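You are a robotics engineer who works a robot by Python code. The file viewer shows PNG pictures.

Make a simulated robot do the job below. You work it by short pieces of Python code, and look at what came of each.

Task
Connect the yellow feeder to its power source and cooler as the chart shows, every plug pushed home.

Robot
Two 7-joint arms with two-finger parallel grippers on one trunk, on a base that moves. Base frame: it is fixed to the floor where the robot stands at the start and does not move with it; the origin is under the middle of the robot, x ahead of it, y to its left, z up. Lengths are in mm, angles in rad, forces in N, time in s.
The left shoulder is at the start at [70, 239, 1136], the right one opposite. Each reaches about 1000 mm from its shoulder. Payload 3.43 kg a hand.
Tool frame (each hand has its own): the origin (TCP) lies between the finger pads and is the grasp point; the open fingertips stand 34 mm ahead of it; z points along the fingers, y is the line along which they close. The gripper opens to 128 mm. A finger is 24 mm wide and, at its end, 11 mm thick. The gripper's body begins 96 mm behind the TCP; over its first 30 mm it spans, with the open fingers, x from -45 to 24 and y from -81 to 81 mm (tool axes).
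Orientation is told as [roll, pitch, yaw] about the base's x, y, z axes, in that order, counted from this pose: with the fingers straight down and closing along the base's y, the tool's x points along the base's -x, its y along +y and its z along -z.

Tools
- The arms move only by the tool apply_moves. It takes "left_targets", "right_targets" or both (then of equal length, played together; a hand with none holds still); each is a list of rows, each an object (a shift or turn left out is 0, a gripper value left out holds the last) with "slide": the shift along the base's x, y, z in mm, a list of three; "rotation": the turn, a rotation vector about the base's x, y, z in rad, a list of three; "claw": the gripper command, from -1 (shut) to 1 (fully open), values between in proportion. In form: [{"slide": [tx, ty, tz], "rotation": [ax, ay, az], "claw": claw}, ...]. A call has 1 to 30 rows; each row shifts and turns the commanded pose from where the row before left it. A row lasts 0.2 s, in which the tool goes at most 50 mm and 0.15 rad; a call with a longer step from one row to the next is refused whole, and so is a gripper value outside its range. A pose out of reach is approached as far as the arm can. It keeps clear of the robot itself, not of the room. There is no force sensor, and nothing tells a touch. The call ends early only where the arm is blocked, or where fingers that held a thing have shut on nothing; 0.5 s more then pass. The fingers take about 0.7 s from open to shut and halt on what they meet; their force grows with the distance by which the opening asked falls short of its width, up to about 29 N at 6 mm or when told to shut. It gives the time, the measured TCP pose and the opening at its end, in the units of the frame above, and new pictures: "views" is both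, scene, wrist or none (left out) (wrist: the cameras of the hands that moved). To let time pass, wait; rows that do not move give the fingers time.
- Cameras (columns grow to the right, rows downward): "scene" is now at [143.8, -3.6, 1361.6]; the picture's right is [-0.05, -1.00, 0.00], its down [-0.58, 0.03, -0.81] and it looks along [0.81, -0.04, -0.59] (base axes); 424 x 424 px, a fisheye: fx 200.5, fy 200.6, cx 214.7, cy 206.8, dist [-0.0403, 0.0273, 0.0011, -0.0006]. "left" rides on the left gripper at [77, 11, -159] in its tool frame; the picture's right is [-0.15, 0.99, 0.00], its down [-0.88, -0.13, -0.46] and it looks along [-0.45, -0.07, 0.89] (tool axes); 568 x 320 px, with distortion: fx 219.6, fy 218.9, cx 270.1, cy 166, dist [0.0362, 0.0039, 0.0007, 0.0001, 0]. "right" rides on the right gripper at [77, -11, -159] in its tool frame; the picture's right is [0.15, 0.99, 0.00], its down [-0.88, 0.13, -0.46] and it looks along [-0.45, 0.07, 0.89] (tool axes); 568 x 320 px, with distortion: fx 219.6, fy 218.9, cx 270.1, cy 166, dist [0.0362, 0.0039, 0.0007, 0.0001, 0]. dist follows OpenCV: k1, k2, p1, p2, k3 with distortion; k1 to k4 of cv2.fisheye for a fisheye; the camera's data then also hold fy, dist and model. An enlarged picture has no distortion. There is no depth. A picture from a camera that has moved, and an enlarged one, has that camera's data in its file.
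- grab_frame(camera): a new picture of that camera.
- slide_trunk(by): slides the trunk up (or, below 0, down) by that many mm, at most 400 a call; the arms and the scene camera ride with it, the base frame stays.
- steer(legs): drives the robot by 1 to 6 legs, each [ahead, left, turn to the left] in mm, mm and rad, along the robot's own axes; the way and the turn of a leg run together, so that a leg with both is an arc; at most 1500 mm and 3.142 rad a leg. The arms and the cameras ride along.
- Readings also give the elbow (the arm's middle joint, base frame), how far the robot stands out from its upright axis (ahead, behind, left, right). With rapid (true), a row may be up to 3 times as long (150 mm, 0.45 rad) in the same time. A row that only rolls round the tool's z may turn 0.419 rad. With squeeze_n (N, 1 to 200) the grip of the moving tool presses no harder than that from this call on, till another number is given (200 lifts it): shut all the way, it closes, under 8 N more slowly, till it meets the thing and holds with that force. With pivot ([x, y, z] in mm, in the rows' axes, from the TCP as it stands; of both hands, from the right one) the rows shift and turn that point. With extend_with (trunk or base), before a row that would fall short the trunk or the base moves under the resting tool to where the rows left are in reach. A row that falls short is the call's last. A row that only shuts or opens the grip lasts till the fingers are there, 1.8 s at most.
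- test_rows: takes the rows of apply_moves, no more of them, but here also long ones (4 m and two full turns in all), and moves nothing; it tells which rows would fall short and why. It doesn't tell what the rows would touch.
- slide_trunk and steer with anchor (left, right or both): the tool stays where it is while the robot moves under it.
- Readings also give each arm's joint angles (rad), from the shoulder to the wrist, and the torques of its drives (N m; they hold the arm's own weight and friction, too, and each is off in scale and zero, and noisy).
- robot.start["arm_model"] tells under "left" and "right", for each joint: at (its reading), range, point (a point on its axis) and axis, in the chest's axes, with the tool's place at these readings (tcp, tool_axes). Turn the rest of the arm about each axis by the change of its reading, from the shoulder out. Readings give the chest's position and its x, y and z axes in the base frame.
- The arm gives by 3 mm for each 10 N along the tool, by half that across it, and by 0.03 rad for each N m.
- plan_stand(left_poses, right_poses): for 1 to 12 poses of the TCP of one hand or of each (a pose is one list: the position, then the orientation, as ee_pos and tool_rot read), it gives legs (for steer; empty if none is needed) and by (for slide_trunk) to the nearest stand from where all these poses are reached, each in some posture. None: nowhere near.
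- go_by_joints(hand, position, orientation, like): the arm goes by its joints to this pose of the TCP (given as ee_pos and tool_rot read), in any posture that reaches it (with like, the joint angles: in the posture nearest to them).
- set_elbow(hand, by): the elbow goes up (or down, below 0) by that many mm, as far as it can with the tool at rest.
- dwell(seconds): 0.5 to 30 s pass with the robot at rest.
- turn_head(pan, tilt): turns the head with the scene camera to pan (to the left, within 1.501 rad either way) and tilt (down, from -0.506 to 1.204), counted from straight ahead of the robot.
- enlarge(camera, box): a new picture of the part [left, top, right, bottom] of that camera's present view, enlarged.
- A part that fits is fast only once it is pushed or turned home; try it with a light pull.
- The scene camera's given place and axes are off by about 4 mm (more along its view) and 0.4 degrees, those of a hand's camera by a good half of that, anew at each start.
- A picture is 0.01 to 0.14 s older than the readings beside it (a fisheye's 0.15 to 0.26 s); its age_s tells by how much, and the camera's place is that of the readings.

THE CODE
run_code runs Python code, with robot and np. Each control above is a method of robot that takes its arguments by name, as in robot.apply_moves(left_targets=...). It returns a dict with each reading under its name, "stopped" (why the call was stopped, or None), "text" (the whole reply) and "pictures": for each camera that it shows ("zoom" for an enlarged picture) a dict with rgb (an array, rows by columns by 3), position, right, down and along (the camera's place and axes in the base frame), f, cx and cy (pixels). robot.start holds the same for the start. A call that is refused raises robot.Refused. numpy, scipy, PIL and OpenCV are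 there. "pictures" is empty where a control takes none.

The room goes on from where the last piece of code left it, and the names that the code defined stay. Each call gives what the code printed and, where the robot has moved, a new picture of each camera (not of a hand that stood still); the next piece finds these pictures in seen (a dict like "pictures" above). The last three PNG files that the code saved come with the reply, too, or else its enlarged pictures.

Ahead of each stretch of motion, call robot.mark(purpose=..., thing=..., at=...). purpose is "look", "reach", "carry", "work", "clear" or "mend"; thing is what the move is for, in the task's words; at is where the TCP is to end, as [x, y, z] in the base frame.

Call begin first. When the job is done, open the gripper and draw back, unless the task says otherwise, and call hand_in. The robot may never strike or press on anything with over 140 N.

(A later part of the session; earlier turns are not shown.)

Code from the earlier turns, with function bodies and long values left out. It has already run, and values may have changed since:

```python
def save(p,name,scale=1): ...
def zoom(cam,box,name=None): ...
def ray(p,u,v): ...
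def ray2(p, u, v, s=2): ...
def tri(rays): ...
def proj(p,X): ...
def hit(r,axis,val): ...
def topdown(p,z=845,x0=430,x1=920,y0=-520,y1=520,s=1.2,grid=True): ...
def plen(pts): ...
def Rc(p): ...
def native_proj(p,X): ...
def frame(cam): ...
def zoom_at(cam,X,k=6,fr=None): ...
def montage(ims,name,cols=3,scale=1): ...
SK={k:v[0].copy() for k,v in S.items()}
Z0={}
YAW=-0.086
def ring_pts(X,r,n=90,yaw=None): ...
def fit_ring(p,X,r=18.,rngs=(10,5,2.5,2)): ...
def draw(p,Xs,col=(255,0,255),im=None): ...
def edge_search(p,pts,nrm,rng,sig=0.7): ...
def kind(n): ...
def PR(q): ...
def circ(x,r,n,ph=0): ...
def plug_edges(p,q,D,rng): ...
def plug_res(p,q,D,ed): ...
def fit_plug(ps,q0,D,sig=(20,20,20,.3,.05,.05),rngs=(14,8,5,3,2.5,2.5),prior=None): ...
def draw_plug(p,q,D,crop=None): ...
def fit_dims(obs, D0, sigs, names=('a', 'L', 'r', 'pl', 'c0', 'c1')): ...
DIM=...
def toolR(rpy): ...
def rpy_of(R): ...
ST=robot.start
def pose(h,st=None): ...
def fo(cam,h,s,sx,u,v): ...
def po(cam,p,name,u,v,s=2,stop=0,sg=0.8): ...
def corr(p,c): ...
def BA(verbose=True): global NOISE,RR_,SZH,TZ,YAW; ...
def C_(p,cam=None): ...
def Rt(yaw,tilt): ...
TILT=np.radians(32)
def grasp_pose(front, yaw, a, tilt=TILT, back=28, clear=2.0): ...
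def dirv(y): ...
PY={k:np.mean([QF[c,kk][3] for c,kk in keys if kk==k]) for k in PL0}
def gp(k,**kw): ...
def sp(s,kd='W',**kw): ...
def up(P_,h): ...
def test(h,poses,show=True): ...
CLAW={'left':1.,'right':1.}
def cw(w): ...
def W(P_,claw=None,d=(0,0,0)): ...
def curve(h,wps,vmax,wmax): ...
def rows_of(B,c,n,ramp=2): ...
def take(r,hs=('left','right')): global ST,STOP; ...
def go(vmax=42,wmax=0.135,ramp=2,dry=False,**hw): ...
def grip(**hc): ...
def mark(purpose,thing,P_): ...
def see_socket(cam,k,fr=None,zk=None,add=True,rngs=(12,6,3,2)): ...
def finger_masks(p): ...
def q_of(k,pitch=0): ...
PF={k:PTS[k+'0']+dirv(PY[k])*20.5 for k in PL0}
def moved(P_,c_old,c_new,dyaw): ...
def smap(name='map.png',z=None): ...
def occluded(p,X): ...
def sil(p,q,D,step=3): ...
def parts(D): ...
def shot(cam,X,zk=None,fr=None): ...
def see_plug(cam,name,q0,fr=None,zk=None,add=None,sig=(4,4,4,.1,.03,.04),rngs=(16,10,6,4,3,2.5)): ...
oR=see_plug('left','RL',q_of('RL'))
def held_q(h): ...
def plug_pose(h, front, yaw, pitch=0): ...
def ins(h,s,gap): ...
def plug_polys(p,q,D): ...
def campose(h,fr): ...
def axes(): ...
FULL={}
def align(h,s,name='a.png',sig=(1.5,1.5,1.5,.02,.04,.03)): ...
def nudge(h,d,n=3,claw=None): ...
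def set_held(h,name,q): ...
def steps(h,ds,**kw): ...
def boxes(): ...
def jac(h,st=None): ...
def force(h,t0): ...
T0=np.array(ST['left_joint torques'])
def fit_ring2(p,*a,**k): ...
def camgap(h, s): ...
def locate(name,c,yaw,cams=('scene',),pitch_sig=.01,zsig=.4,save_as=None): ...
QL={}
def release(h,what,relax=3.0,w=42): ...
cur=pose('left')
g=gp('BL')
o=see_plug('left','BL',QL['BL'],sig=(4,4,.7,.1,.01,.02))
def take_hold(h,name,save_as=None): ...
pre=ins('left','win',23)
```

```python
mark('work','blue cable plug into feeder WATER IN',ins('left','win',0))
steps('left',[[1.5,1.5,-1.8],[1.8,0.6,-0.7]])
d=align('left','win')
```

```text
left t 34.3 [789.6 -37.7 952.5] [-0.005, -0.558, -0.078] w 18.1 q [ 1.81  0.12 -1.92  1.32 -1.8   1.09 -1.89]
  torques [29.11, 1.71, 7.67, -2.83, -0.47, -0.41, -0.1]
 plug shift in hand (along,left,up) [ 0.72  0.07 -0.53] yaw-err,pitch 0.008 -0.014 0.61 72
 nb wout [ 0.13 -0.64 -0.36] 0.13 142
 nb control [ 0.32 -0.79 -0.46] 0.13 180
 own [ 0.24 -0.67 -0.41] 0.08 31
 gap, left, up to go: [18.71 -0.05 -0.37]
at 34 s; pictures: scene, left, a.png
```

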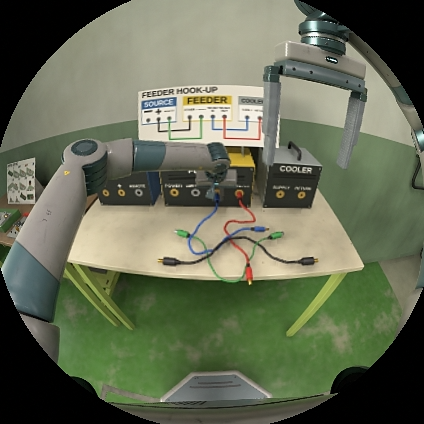

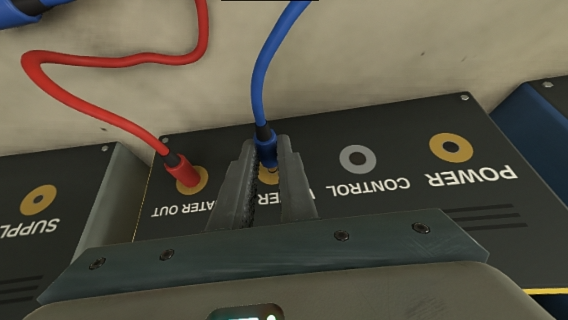

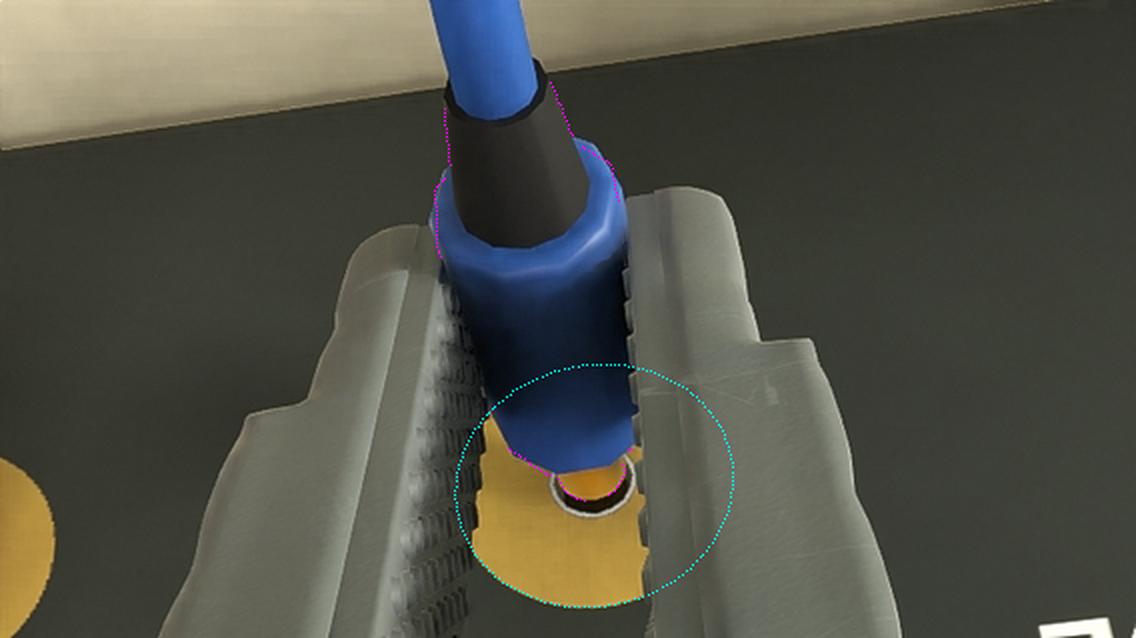

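```python
def push_home(h,s,d,over=6.0):
    global T0
    T0=np.array(ST[h+'_joint torques']);L=d[0]+over;w=np.array([2,3.5,5,5.5,5,3.]);w/=w.sum()
    steps(h,[[L*x,0,0] for x in w]);F=force(h,T0);print('F',F);return camgap(h,s),F
def tug(h,s,by=10.0):
    steps(h,[[-by*x,0,0] for x in(.35,.4,.25)]);F=force(h,T0);print('F',F);return camgap(h,s),F
g1,F=push_home('left','win',d)
if g1[0]<1.2: g2,F=tug('left','win')
save(shot('left',SK['win']-dirv(YAW)*12,4.2),'a.png',1.5)
zr=shot('scene',np.array([520,-110,855.]),5);save(zr,'b.png',2)
zr2=shot('right',np.array([540,-100,855.]),3.5);save(zr2,'c.png',2)
```

```text
left t 35.9 [808.1 -38.8 952. ] [-0.001, -0.547, -0.077] w 18.1 q [ 1.78  0.08 -1.91  1.2  -1.76  1.09 -1.99]
  torques [32.64, 2.86, 8.3, -5.89, -2.54, -2.14, -0.09]
F [11.54 -2.16  1.3 ]
  camgap [-0.04  0.17 -0.58] 2
left t 37.0 [808.9 -39.7 950.8] [-0.009, -0.566, -0.081] w 18.1 q [ 1.79  0.1  -1.92  1.25 -1.79  1.07 -1.95]
  torques [29.08, 0.3, 7.66, 0.25, 0.94, 1.07, 0.07]
F [-11.56   2.3    2.94]
  camgap [-0.11 -0.02 -0.36] 2
at 37 s; pictures: scene, left, a.png, b.png, c.png
```

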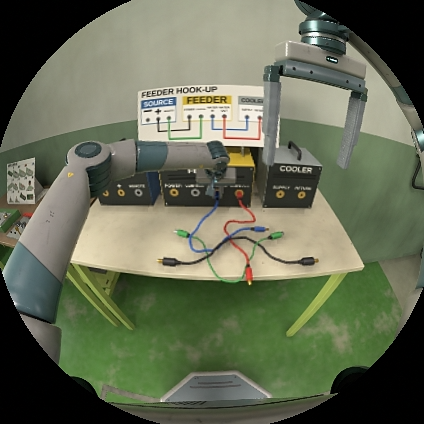

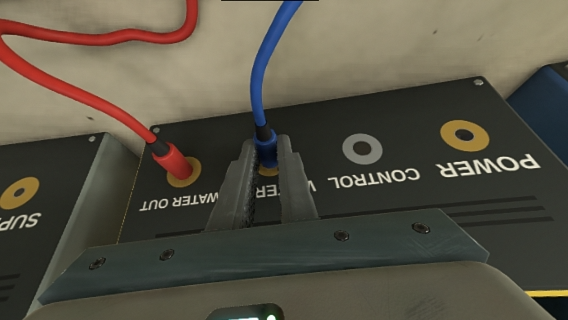

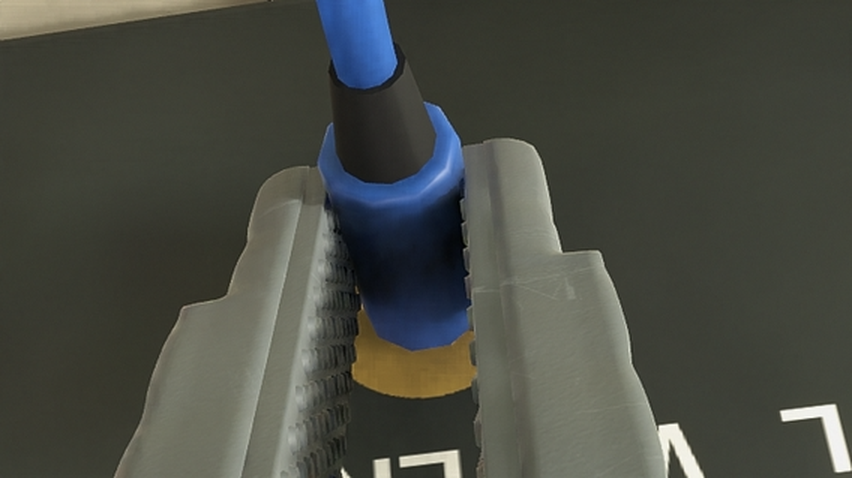

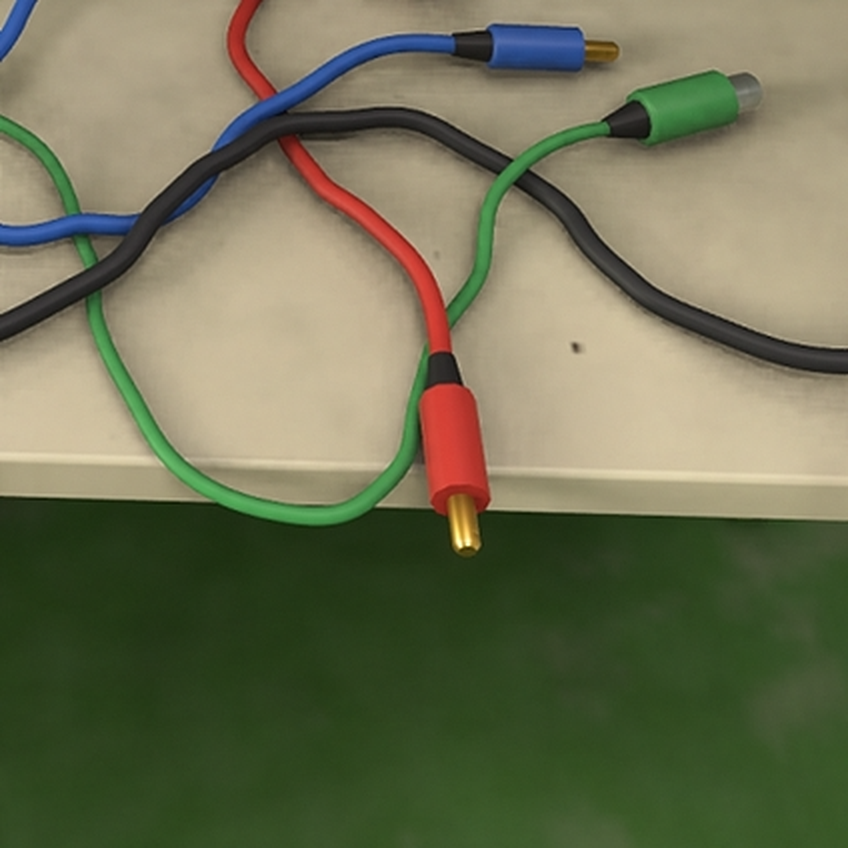

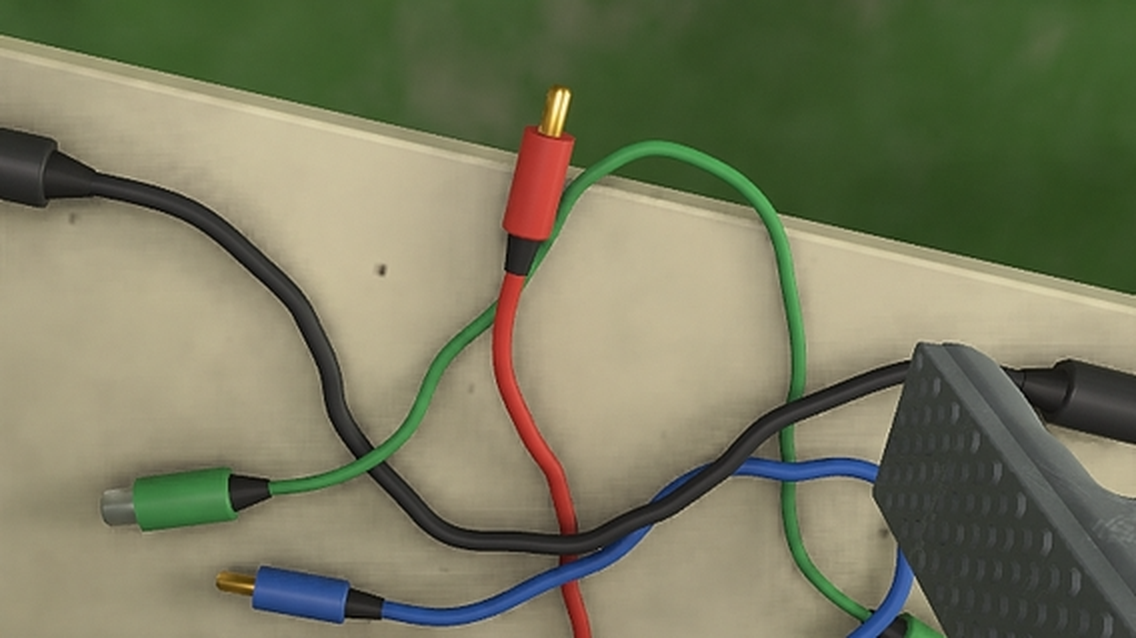

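```python
FULL['win']='BL'
locate('GR',(648,-249),-1.27,('scene','right'),save_as='a.png');locate('BR',(687,-192),-1.68,('scene','right'));locate('KL',(545,125),1.48,save_as='b.png');locate('RR',(490,-118),3.08,('scene','right'),pitch_sig=.1,zsig=2);locate('KR',(510,-324),-1.65,('scene','right'))
gGR=gp('GR',tilt=0.,back=17,clear=3);gKL=gp('KL')
cur=pose('left')
WL=[W(cur,None,(-18,2,42)),np.r_[660,70,1020,0,-TILT,0.7,np.nan],W(gKL,cw(48),(0,-4,50)),W(gKL)]
WR=[np.r_[560,-265,1120,0,0,-0.8,cw(60)],W(gGR,cw(36),(0,0,40))]
go(left=WL,right=WR,dry=True)
test('right',[gGR,(np.array([700,-385,930.]),Rt(-1.1,0)),(np.array([490,-345,1080.]),Rt(-1.8,0.5)),(np.array([510,-430,887.]),Rt(-1.7,0)),grasp_pose(PF['RR'],-3.2,9.2),sp('return')]);
```

```text
GR front [ 647.63 -260.9   862.01] [-1.279, 0.005, -0.006] 0.74 165
BR front [ 681.64 -209.13  860.35] [-1.62, 0.004, -0.012] 0.47 181
KL front [546.72 145.32 863.38] [1.459, 0.0, -0.002] 0.17 93
RR front [ 465.69 -115.92  864.01] [3.076, 0.001, 0.011] 0.2 194
KR front [ 506.04 -341.76  864.23] [-1.647, 0.007, 0.017] 0.99 209
17 rows: every row is in reach
right every row is in reach
at 37 s; pictures: scene, a.png, b.png
```

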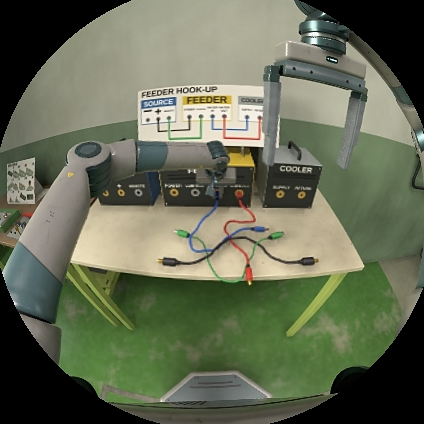

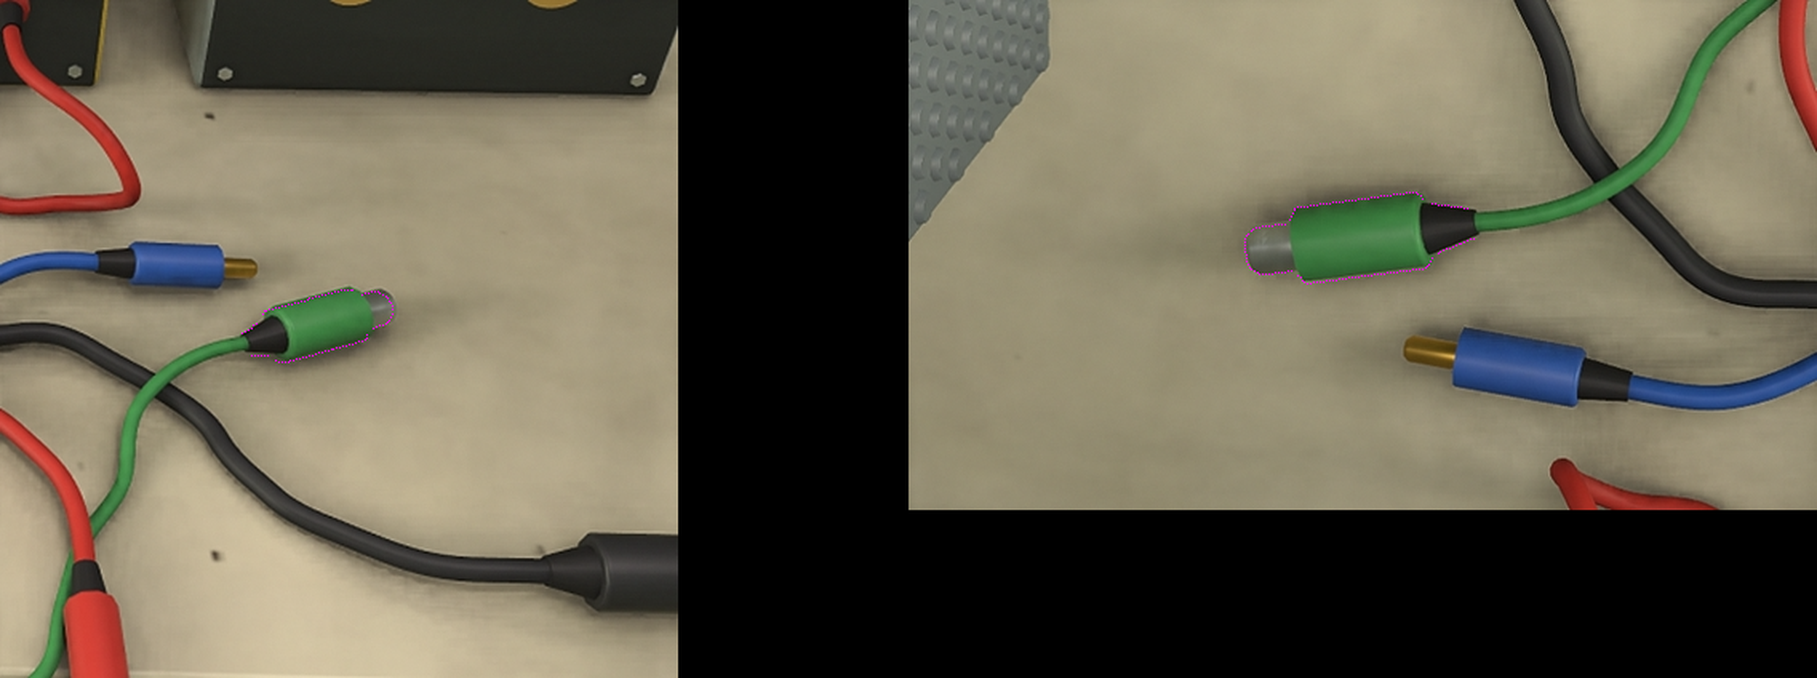

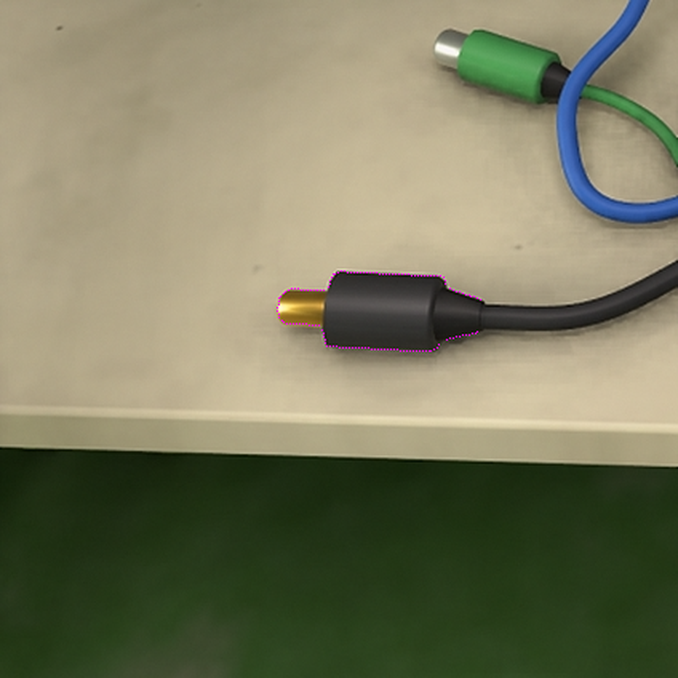

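```python
release('left','blue cable plug',relax=3.5)
cur=pose('left');WL[0]=W(cur,None,(-18,2,42))
mark('reach','black cable plug (left hand) and green cable plug (right hand)',gKL)
go(left=WL,right=WR);
oK=see_plug('left','KL',QL['KL'],sig=(4,4,.7,.1,.01,.02),zk=3.5)
fr=frame('right')
oG=see_plug('right','GR',QL['GR'],fr,sig=(4,4,.7,.1,.01,.02));oB=see_plug('right','BR',QL['BR'],fr,sig=(4,4,.7,.1,.01,.02));oKR=see_plug('right','KR',QL['KR'],fr,sig=(4,4,.7,.1,.01,.02),add='KR0')
o5=see_socket('right','supply',fr,zk=4);o6=see_socket('right','return',fr,zk=4)
montage([o[0] for o in(oK,oG,oB,oKR,o5,o6) if o],'a.png',3)
smap();
```

```text
left t 38.2 [805.8 -38.6 952. ] [0.004, -0.558, -0.087] w 41.8 q [ 1.79  0.09 -1.91  1.24 -1.78  1.08 -1.97]
left t 42.8 [543.6 108.9 888.8] [-0.002, -0.562, 1.464] w 48.1 q [ 1.87  0.17 -2.08  1.83 -1.45  1.62 -0.12]
right t 42.8 [ 640.5 -242.7  926.1] [0.006, -0.002, -1.277] w 36.3 q [ 1.86  0.69 -1.93  1.67 -1.37  1.38 -0.94]
  rows 17 err [ 0.89 -0.8   1.16] [-0.002, -0.003, 0.005]
  rows 17 err [-2.24  1.92 -1.82] [0.006, -0.002, 0.002]
left KL [545.6  143.45 865.18] [1.456, 0.005, -0.008] diff [-1.12 -1.87  1.8 ] res 0.49 137
right GR [ 650.06 -261.91  862.37] [-1.277, 0.013, 0.004] diff [ 2.43 -1.    0.36] res 1.12 206
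right BR [ 684.5  -210.14  860.9 ] [-1.59, 0.017, -0.016] diff [ 2.85 -1.02  0.55] res 0.26 244
right KR [ 508.61 -343.94  862.7 ] [-1.648, 0.002, 0.039] diff [ 2.58 -2.18 -1.53] res 0.26 159
right supply ring at [ 828.5  -312.81  919.19] diff [ 6.29 -6.48 -5.48] res 0.02 5
numpy/_core/fromnumeric.py:3860: RuntimeWarning: Mean of empty slice.
  return _methods._mean(a, axis=axis, dtype=dtype,
numpy/_core/_methods.py:144: RuntimeWarning: invalid value encountered in scalar divide
  ret = ret.dtype.type(ret / rcount)
right return ring at [ 814.11 -406.15  924.61] diff [0. 0. 0.] res nan 0
at 43 s; pictures: scene, right, left, a.png, map.png
```

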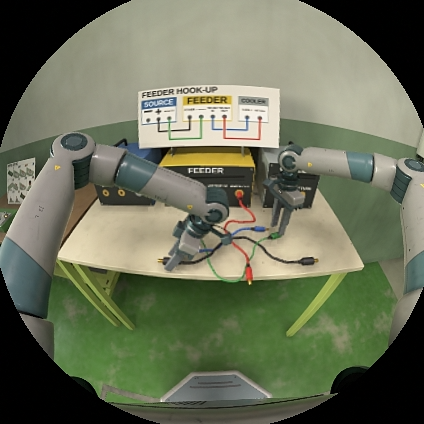

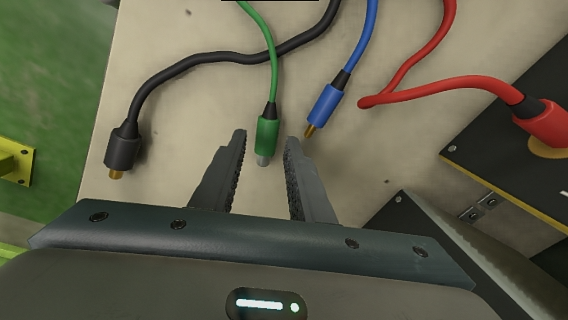

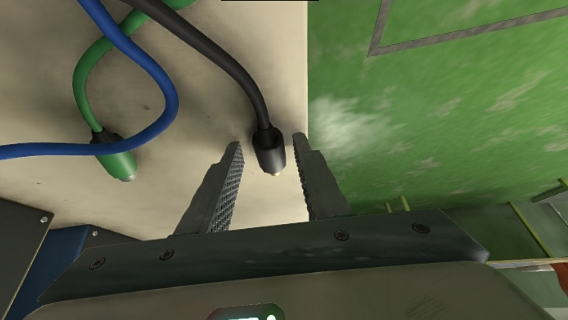

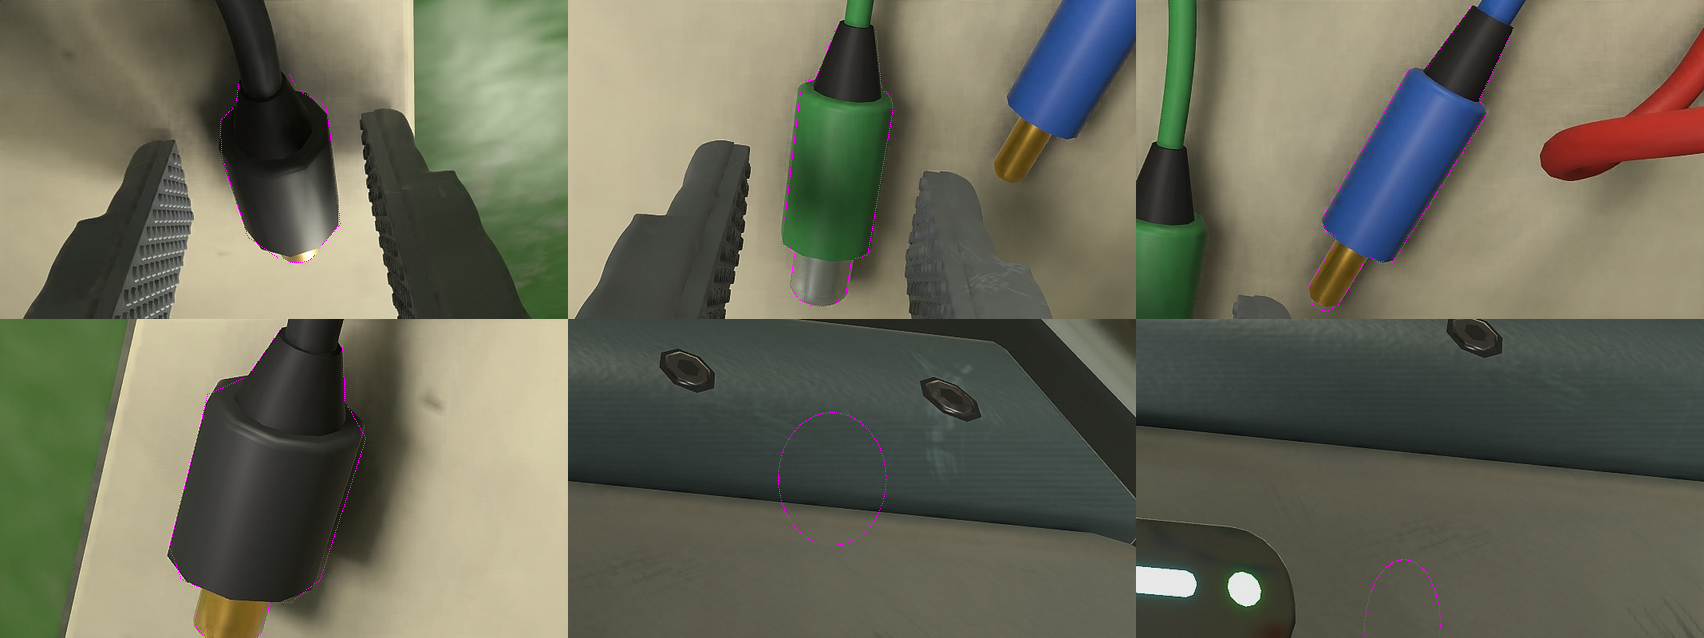

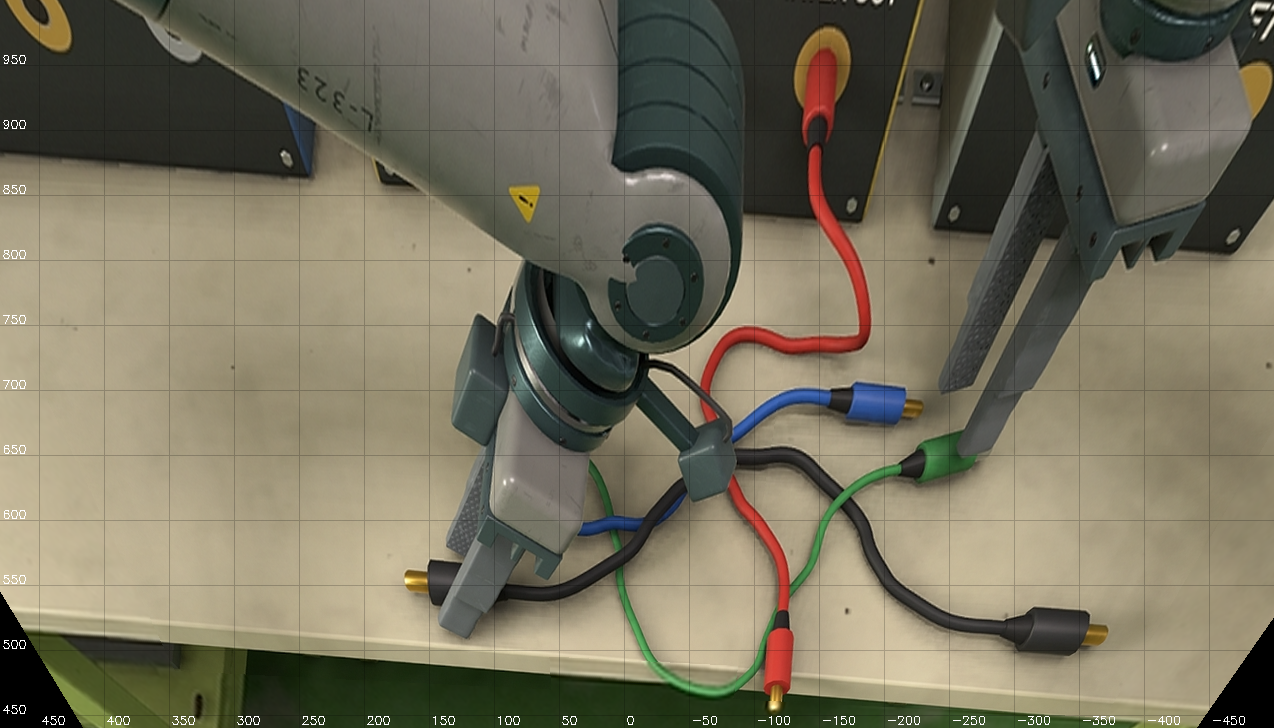

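```python
for it in range(3):
    for kd,lst in(('G',[(oG[2],oG[1])]+[(C_(Z0[c,k]),q_of(k,.1 if k=='GL' else 0)) for c,k in[('left','GL'),('left','GR'),('right','GR')]]),('K',[(oK[2],oK[1]),(oKR[2],oKR[1])]+[(C_(Z0[c,k]),q_of(k)) for c,k in[('left','KL'),('left','KR'),('right','KR')]])):
        obs=[(p,fit_plug([p],q,DIM[kd],sig=(2,2,1,.05,.005,.02),rngs=(6,4,3))[0],q) for p,q in lst]
        DIM[kd]=fit_dims(obs,{'cr':1.5,**DIM[kd]},(2,2,2,.05,.005,.02),names=('L','r','pl','c0','c1','cr'))
print(DIM)
qG=fit_plug([oG[2]],oG[1],DIM['G'],sig=(3,3,.5,.05,.005,.02),rngs=(8,5,3),prior=np.r_[oG[1][:2],TZ+11.1,oG[1][3],0,0]);print(qG)
PF['GR']=np.r_[qG[0][:2],TZ+11.1];PY['GR']=qG[0][3];QL['GR']=qG[0]
gGR=gp('GR',tilt=0.,back=17,clear=3)
mark('reach','green cable plug',gGR)
go(right=[W(gGR)],vmax=25)
grip(left=-1,right=-1)
o1=take_hold('left','KL');o2=take_hold('right','GR');montage([o1[0],o2[0]],'a.png',2,1.5)
```

```text
{'W': {'cl': 17, 'cr': 1.4, 'a': 9.24, 'L': 40, 'r': 4.25, 'pl': 18, 'c0': 7, 'c1': 5}, 'G': {'cr': 3.12, 'a': 11.09, 'L': 39.18, 'r': 7.42, 'pl': 16.12, 'c0': 8.13, 'c1': 3.46, 'cl': 17}, 'K': {'cr': 1.66, 'a': 12.93, 'L': 40.54, 'r': 6.48, 'pl': 19.93, 'c0': 9.77, 'c1': 5.26, 'cl': 17}}
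(array([ 649.8 , -261.03,  862.89,   -1.28,    0.  ,    0.  ]), 1.09, 201)
right t 44.0 [ 646.4 -245.   890.2] [-0.006, 0.004, -1.275] w 36.3 q [ 1.81  0.68 -1.97  1.65 -1.39  1.32 -0.96]
  rows 4 err [ 1.55 -0.23  2.73] [-0.006, 0.004, 0.0]
left t 45.0 [543.8 108.4 889.2] [0.0, -0.562, 1.462] w 26.5 q [ 1.88  0.16 -2.08  1.83 -1.45  1.62 -0.13]
right t 45.0 [ 646.5 -244.9  890. ] [-0.006, 0.004, -1.275] w 22.5 q [ 1.81  0.68 -1.97  1.64 -1.39  1.32 -0.96]
left KL [548.96 145.04 863.83] [1.452, -0.003, 0.01] diff [ 0.01 -0.03  0.45] res 0.41 127
in hand [-17.79  -0.02  40.68] axis [-0.849, -0.008, 0.529]
right GR [ 651.62 -259.41  864.88] [-1.259, -0.011, 0.014] diff [-0.26  0.99  2.  ] res 0.33 150
in hand [-15.68   0.02  25.43] axis [-1.0, 0.014, -0.016]
at 45 s; pictures: scene, right, left, a.png
```

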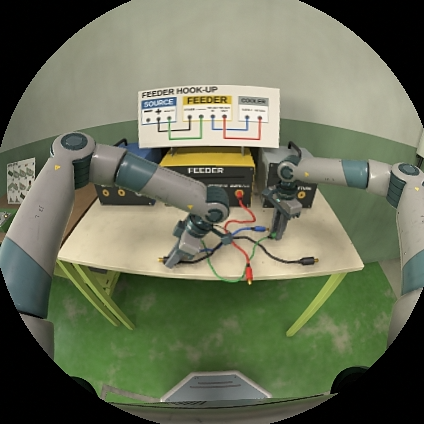

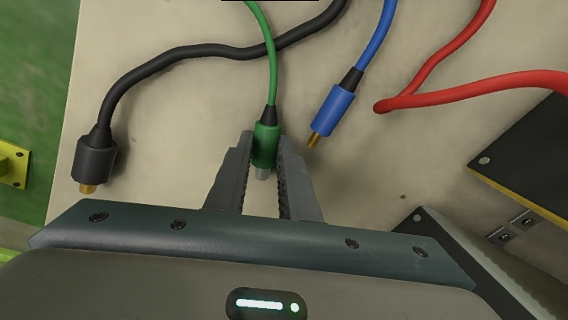

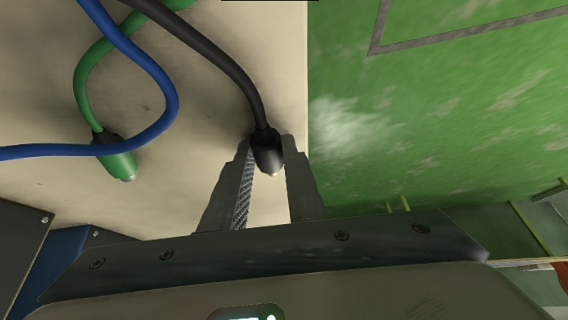

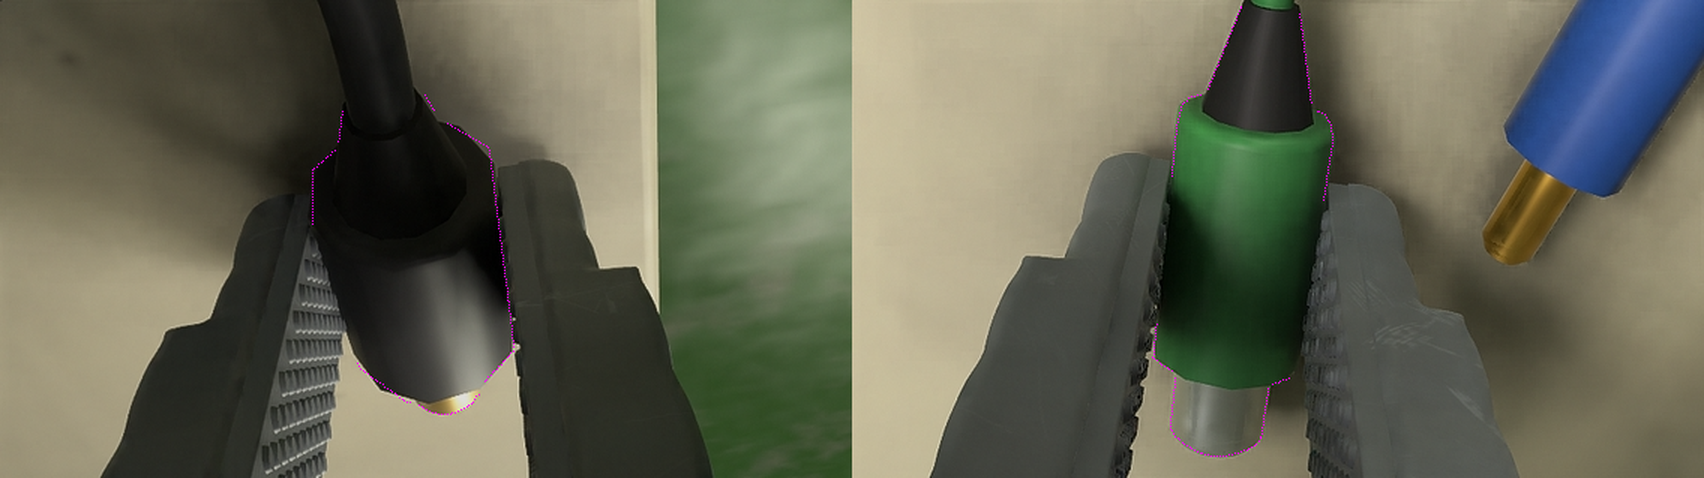

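```python
gGR=pose('right')
p1=(np.array([692,-375,925.]),Rt(-1.15,0))
mark('carry','green cable plug (off the black cable)',p1)
go(right=[W(gGR,None,(5,-12,16)),W(p1)],vmax=20)
smap();save(shot('scene',np.array([520,-130,855.]),5),'b.png',2)
```

```text
right t 47.4 [ 691.2 -374.8  925.5] [0.001, -0.001, -1.156] w 22.5 q [ 1.83  0.79 -1.95  1.4  -1.36  1.42 -1.43]
  rows 10 err [-0.8  0.2  0.5] [0.001, -0.001, -0.006]
at 48 s; pictures: scene, right, map.png, b.png
```

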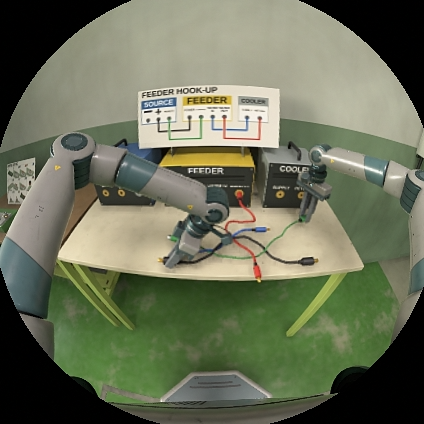

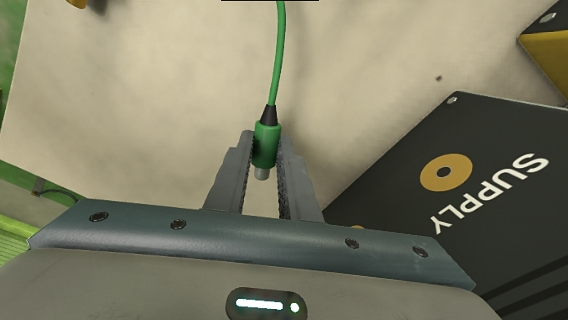

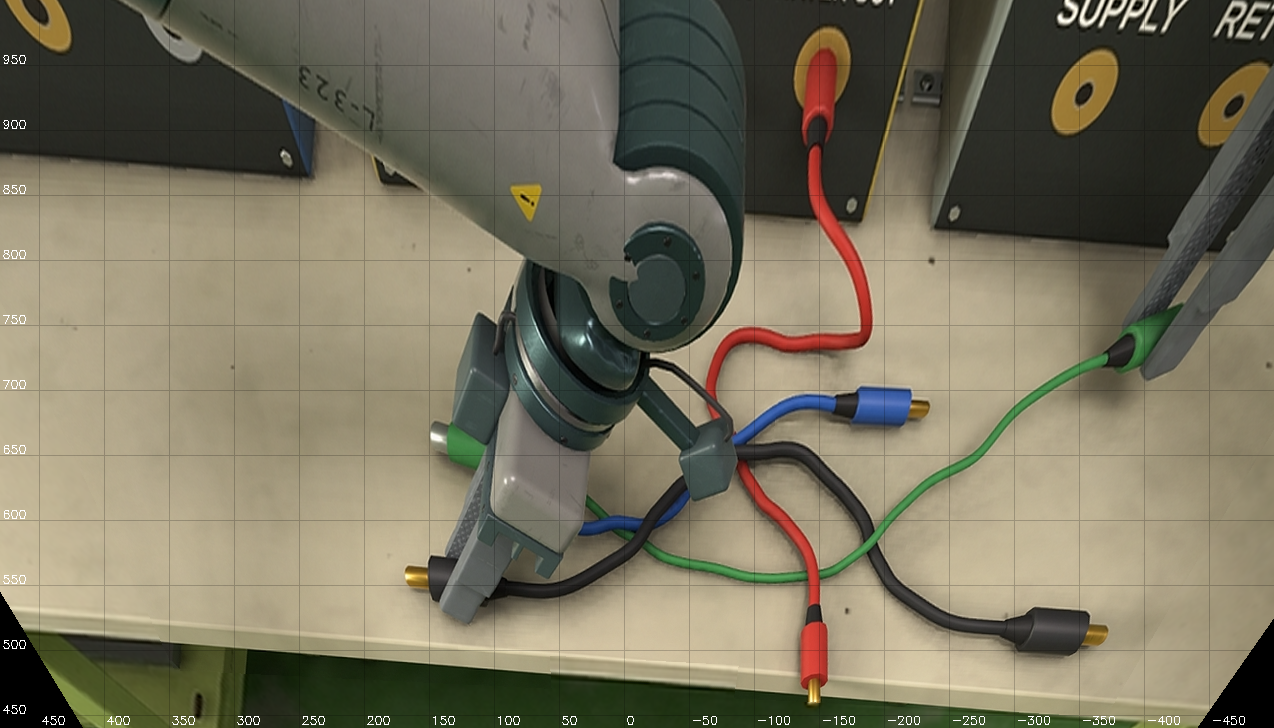

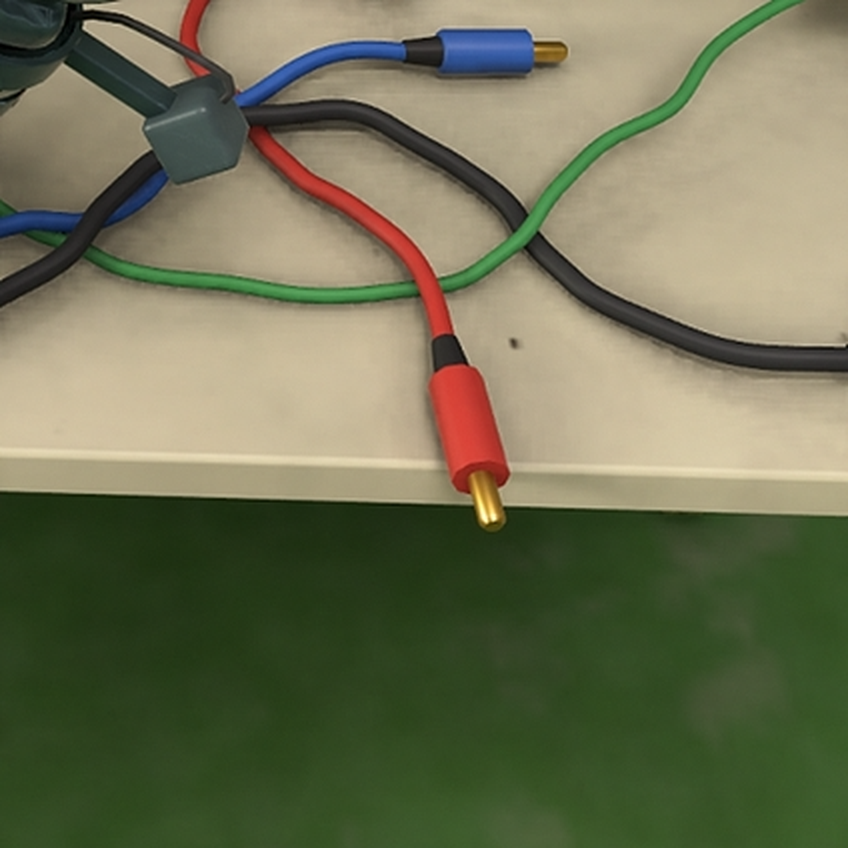

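```python
see_socket('right','supply',zk=4)
# sizes from the plugs that lay on the table
def fit_a(kd,lst):
    D=dict(DIM[kd])
    for it in range(4):
        obs=[]
        for p,q in lst:
            pr=np.r_[q[:2],TZ+D['a'],q[3],0,0];obs.append((p,fit_plug([p],q,D,sig=(4,4,1.5,.05,.003,.02),rngs=(6,4,3),prior=pr)[0],pr))
        D=fit_dims(obs,D,(4,4,.7,.05,.003,.02),names=('a','L','r','pl','c0','c1','cr'))
    return D
print(fit_a('G',[(oG[2],oG[1]),(o2[2],o2[1])]+[(C_(Z0[c,k]),q_of(k)) for c,k in[('left','GR'),('right','GR')]]))
print(fit_a('K',[(oK[2],oK[1]),(oKR[2],oKR[1])]+[(C_(Z0[c,k]),q_of(k)) for c,k in[('left','KL'),('left','KR'),('right','KR')]]))
print(fit_a('W',[(oB[2],oB[1]),(oR[2],oR[1])]+[(C_(Z0[c,k]),q_of(k)) for c,k in[('left','BL'),('left','RL'),('right','BR')]]))
p2=(np.array([505,-335,1020.]),Rt(-1.75,0.45))
k1=plug_pose('left',[790,145,975],0.9)
pre=ins('left','plus',26)
mark('carry','black cable plug to source +, green plug held clear',pre)
go(left=[W(pose('left'),None,(6,0,45)),W(plug_pose('left',[660,160,975],1.2)),W(k1)],right=[W((np.array([610,-360,1000.]),Rt(-1.45,0.3))),W(p2)],vmax=28)
smap();save(shot('scene',np.array([540,-150,855.]),4),'b.png',2)
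```

```text
right supply ring at [ 821.31 -305.24  925.98] diff [-0.91  1.09  1.31] res 0.13 90
{'cr': 2.86, 'a': 11.52, 'L': 39.35, 'r': 7.61, 'pl': 16.81, 'c0': 8.37, 'c1': 3.7, 'cl': 17}
{'cr': 1.74, 'a': 12.61, 'L': 41.05, 'r': 6.24, 'pl': 19.82, 'c0': 9.47, 'c1': 5.06, 'cl': 17}
{'cl': 17, 'cr': 1.34, 'a': 9.29, 'L': 39.65, 'r': 4.27, 'pl': 17.84, 'c0': 7.07, 'c1': 4.9}
left t 50.8 [766.7 116.8 999.1] [-0.001, -0.558, 0.902] w 26.5 q [ 1.92  0.16 -2.02  1.29 -1.65  1.52 -1.17]
right t 50.8 [ 505.9 -337.2 1020.4] [-0.001, -0.45, -1.748] w 22.5 q [ 2.16  0.78 -2.07  2.05 -1.35  1.77 -0.26]
  rows 13 err [-0.53  0.47 -1.01] [-0.001, -0.001, 0.002]
  rows 13 err [ 0.9 -2.2  0.4] [-0.001, -0.0, 0.002]
at 51 s; pictures: scene, right, left, map.png, b.png
```

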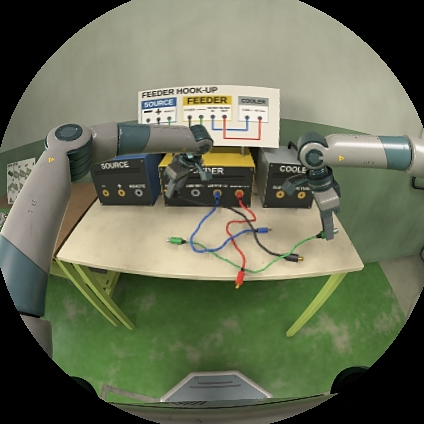

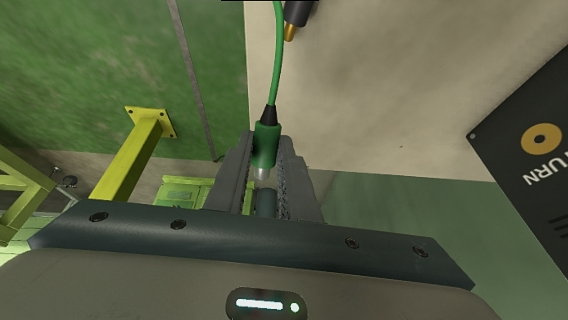

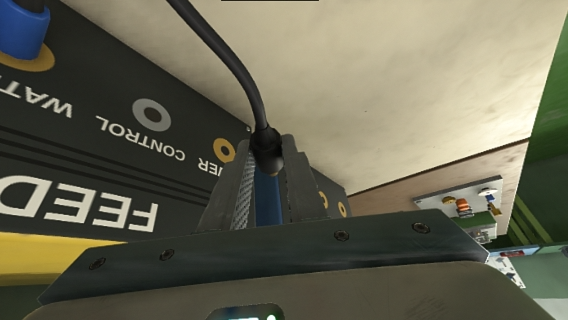

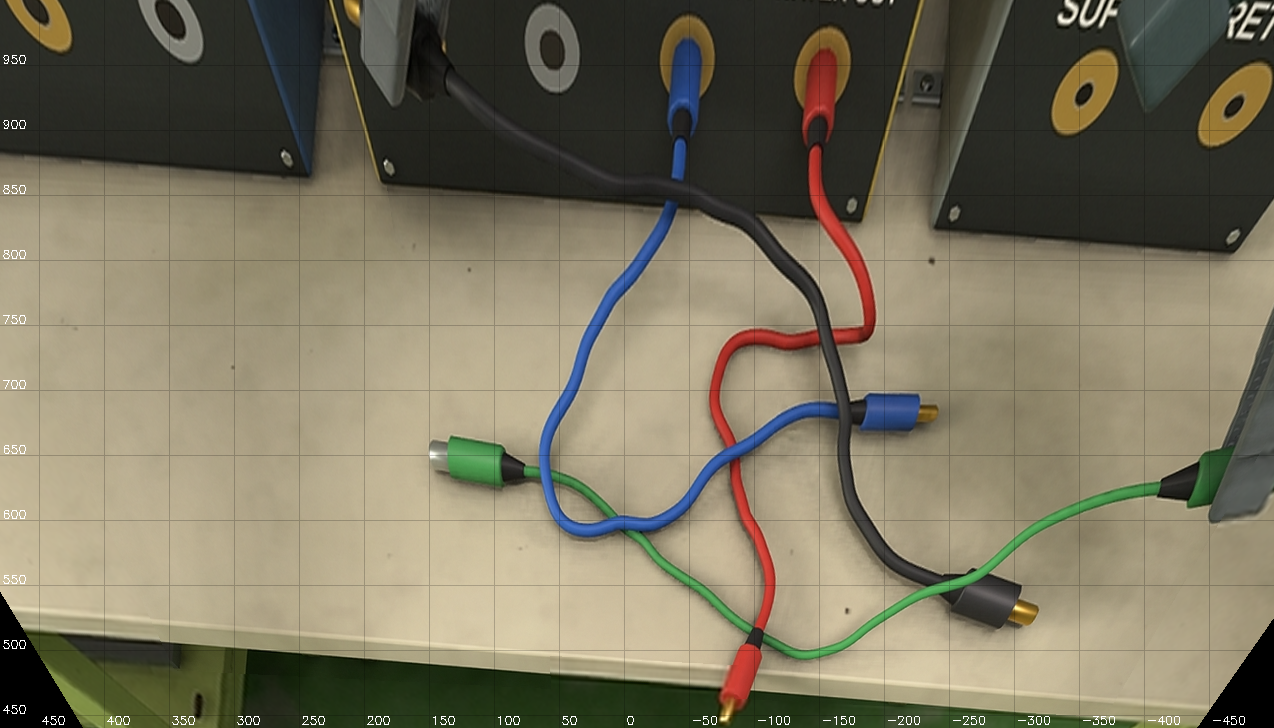

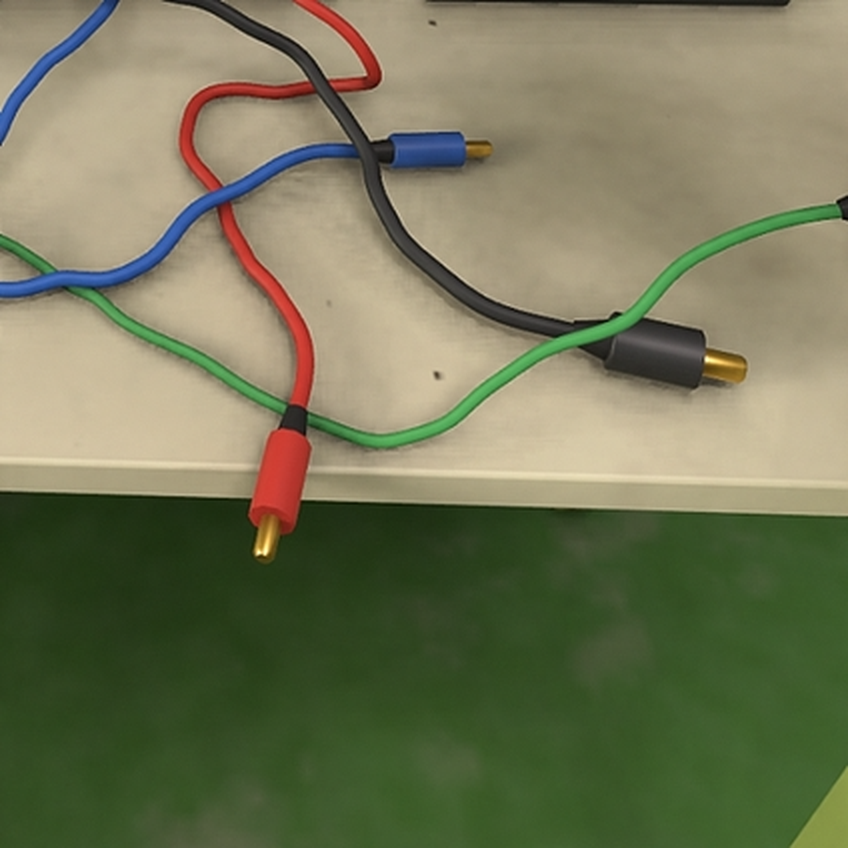

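```python
DIM['G'].update(a=11.4,L=39.5,r=7.55,pl=16.5,c0=8.3,c1=3.7,cr=2.5)
k2=plug_pose('left',[812,258,965],0.45)
mark('carry','black cable plug to source +',pre)
go(left=[W(k2)],vmax=22)
smap();save(shot('scene',np.array([540,-150,855.]),4),'b.png',2)
```

```text
left t 52.9 [780.  242.4 990.6] [-0.002, -0.555, 0.449] w 26.5 q [ 1.96  0.52 -2.05  1.54 -1.79  1.23 -1.62]
  rows 8 err [0.98 0.31 0.49] [-0.002, 0.002, -0.001]
at 53 s; pictures: scene, left, map.png, b.png
```

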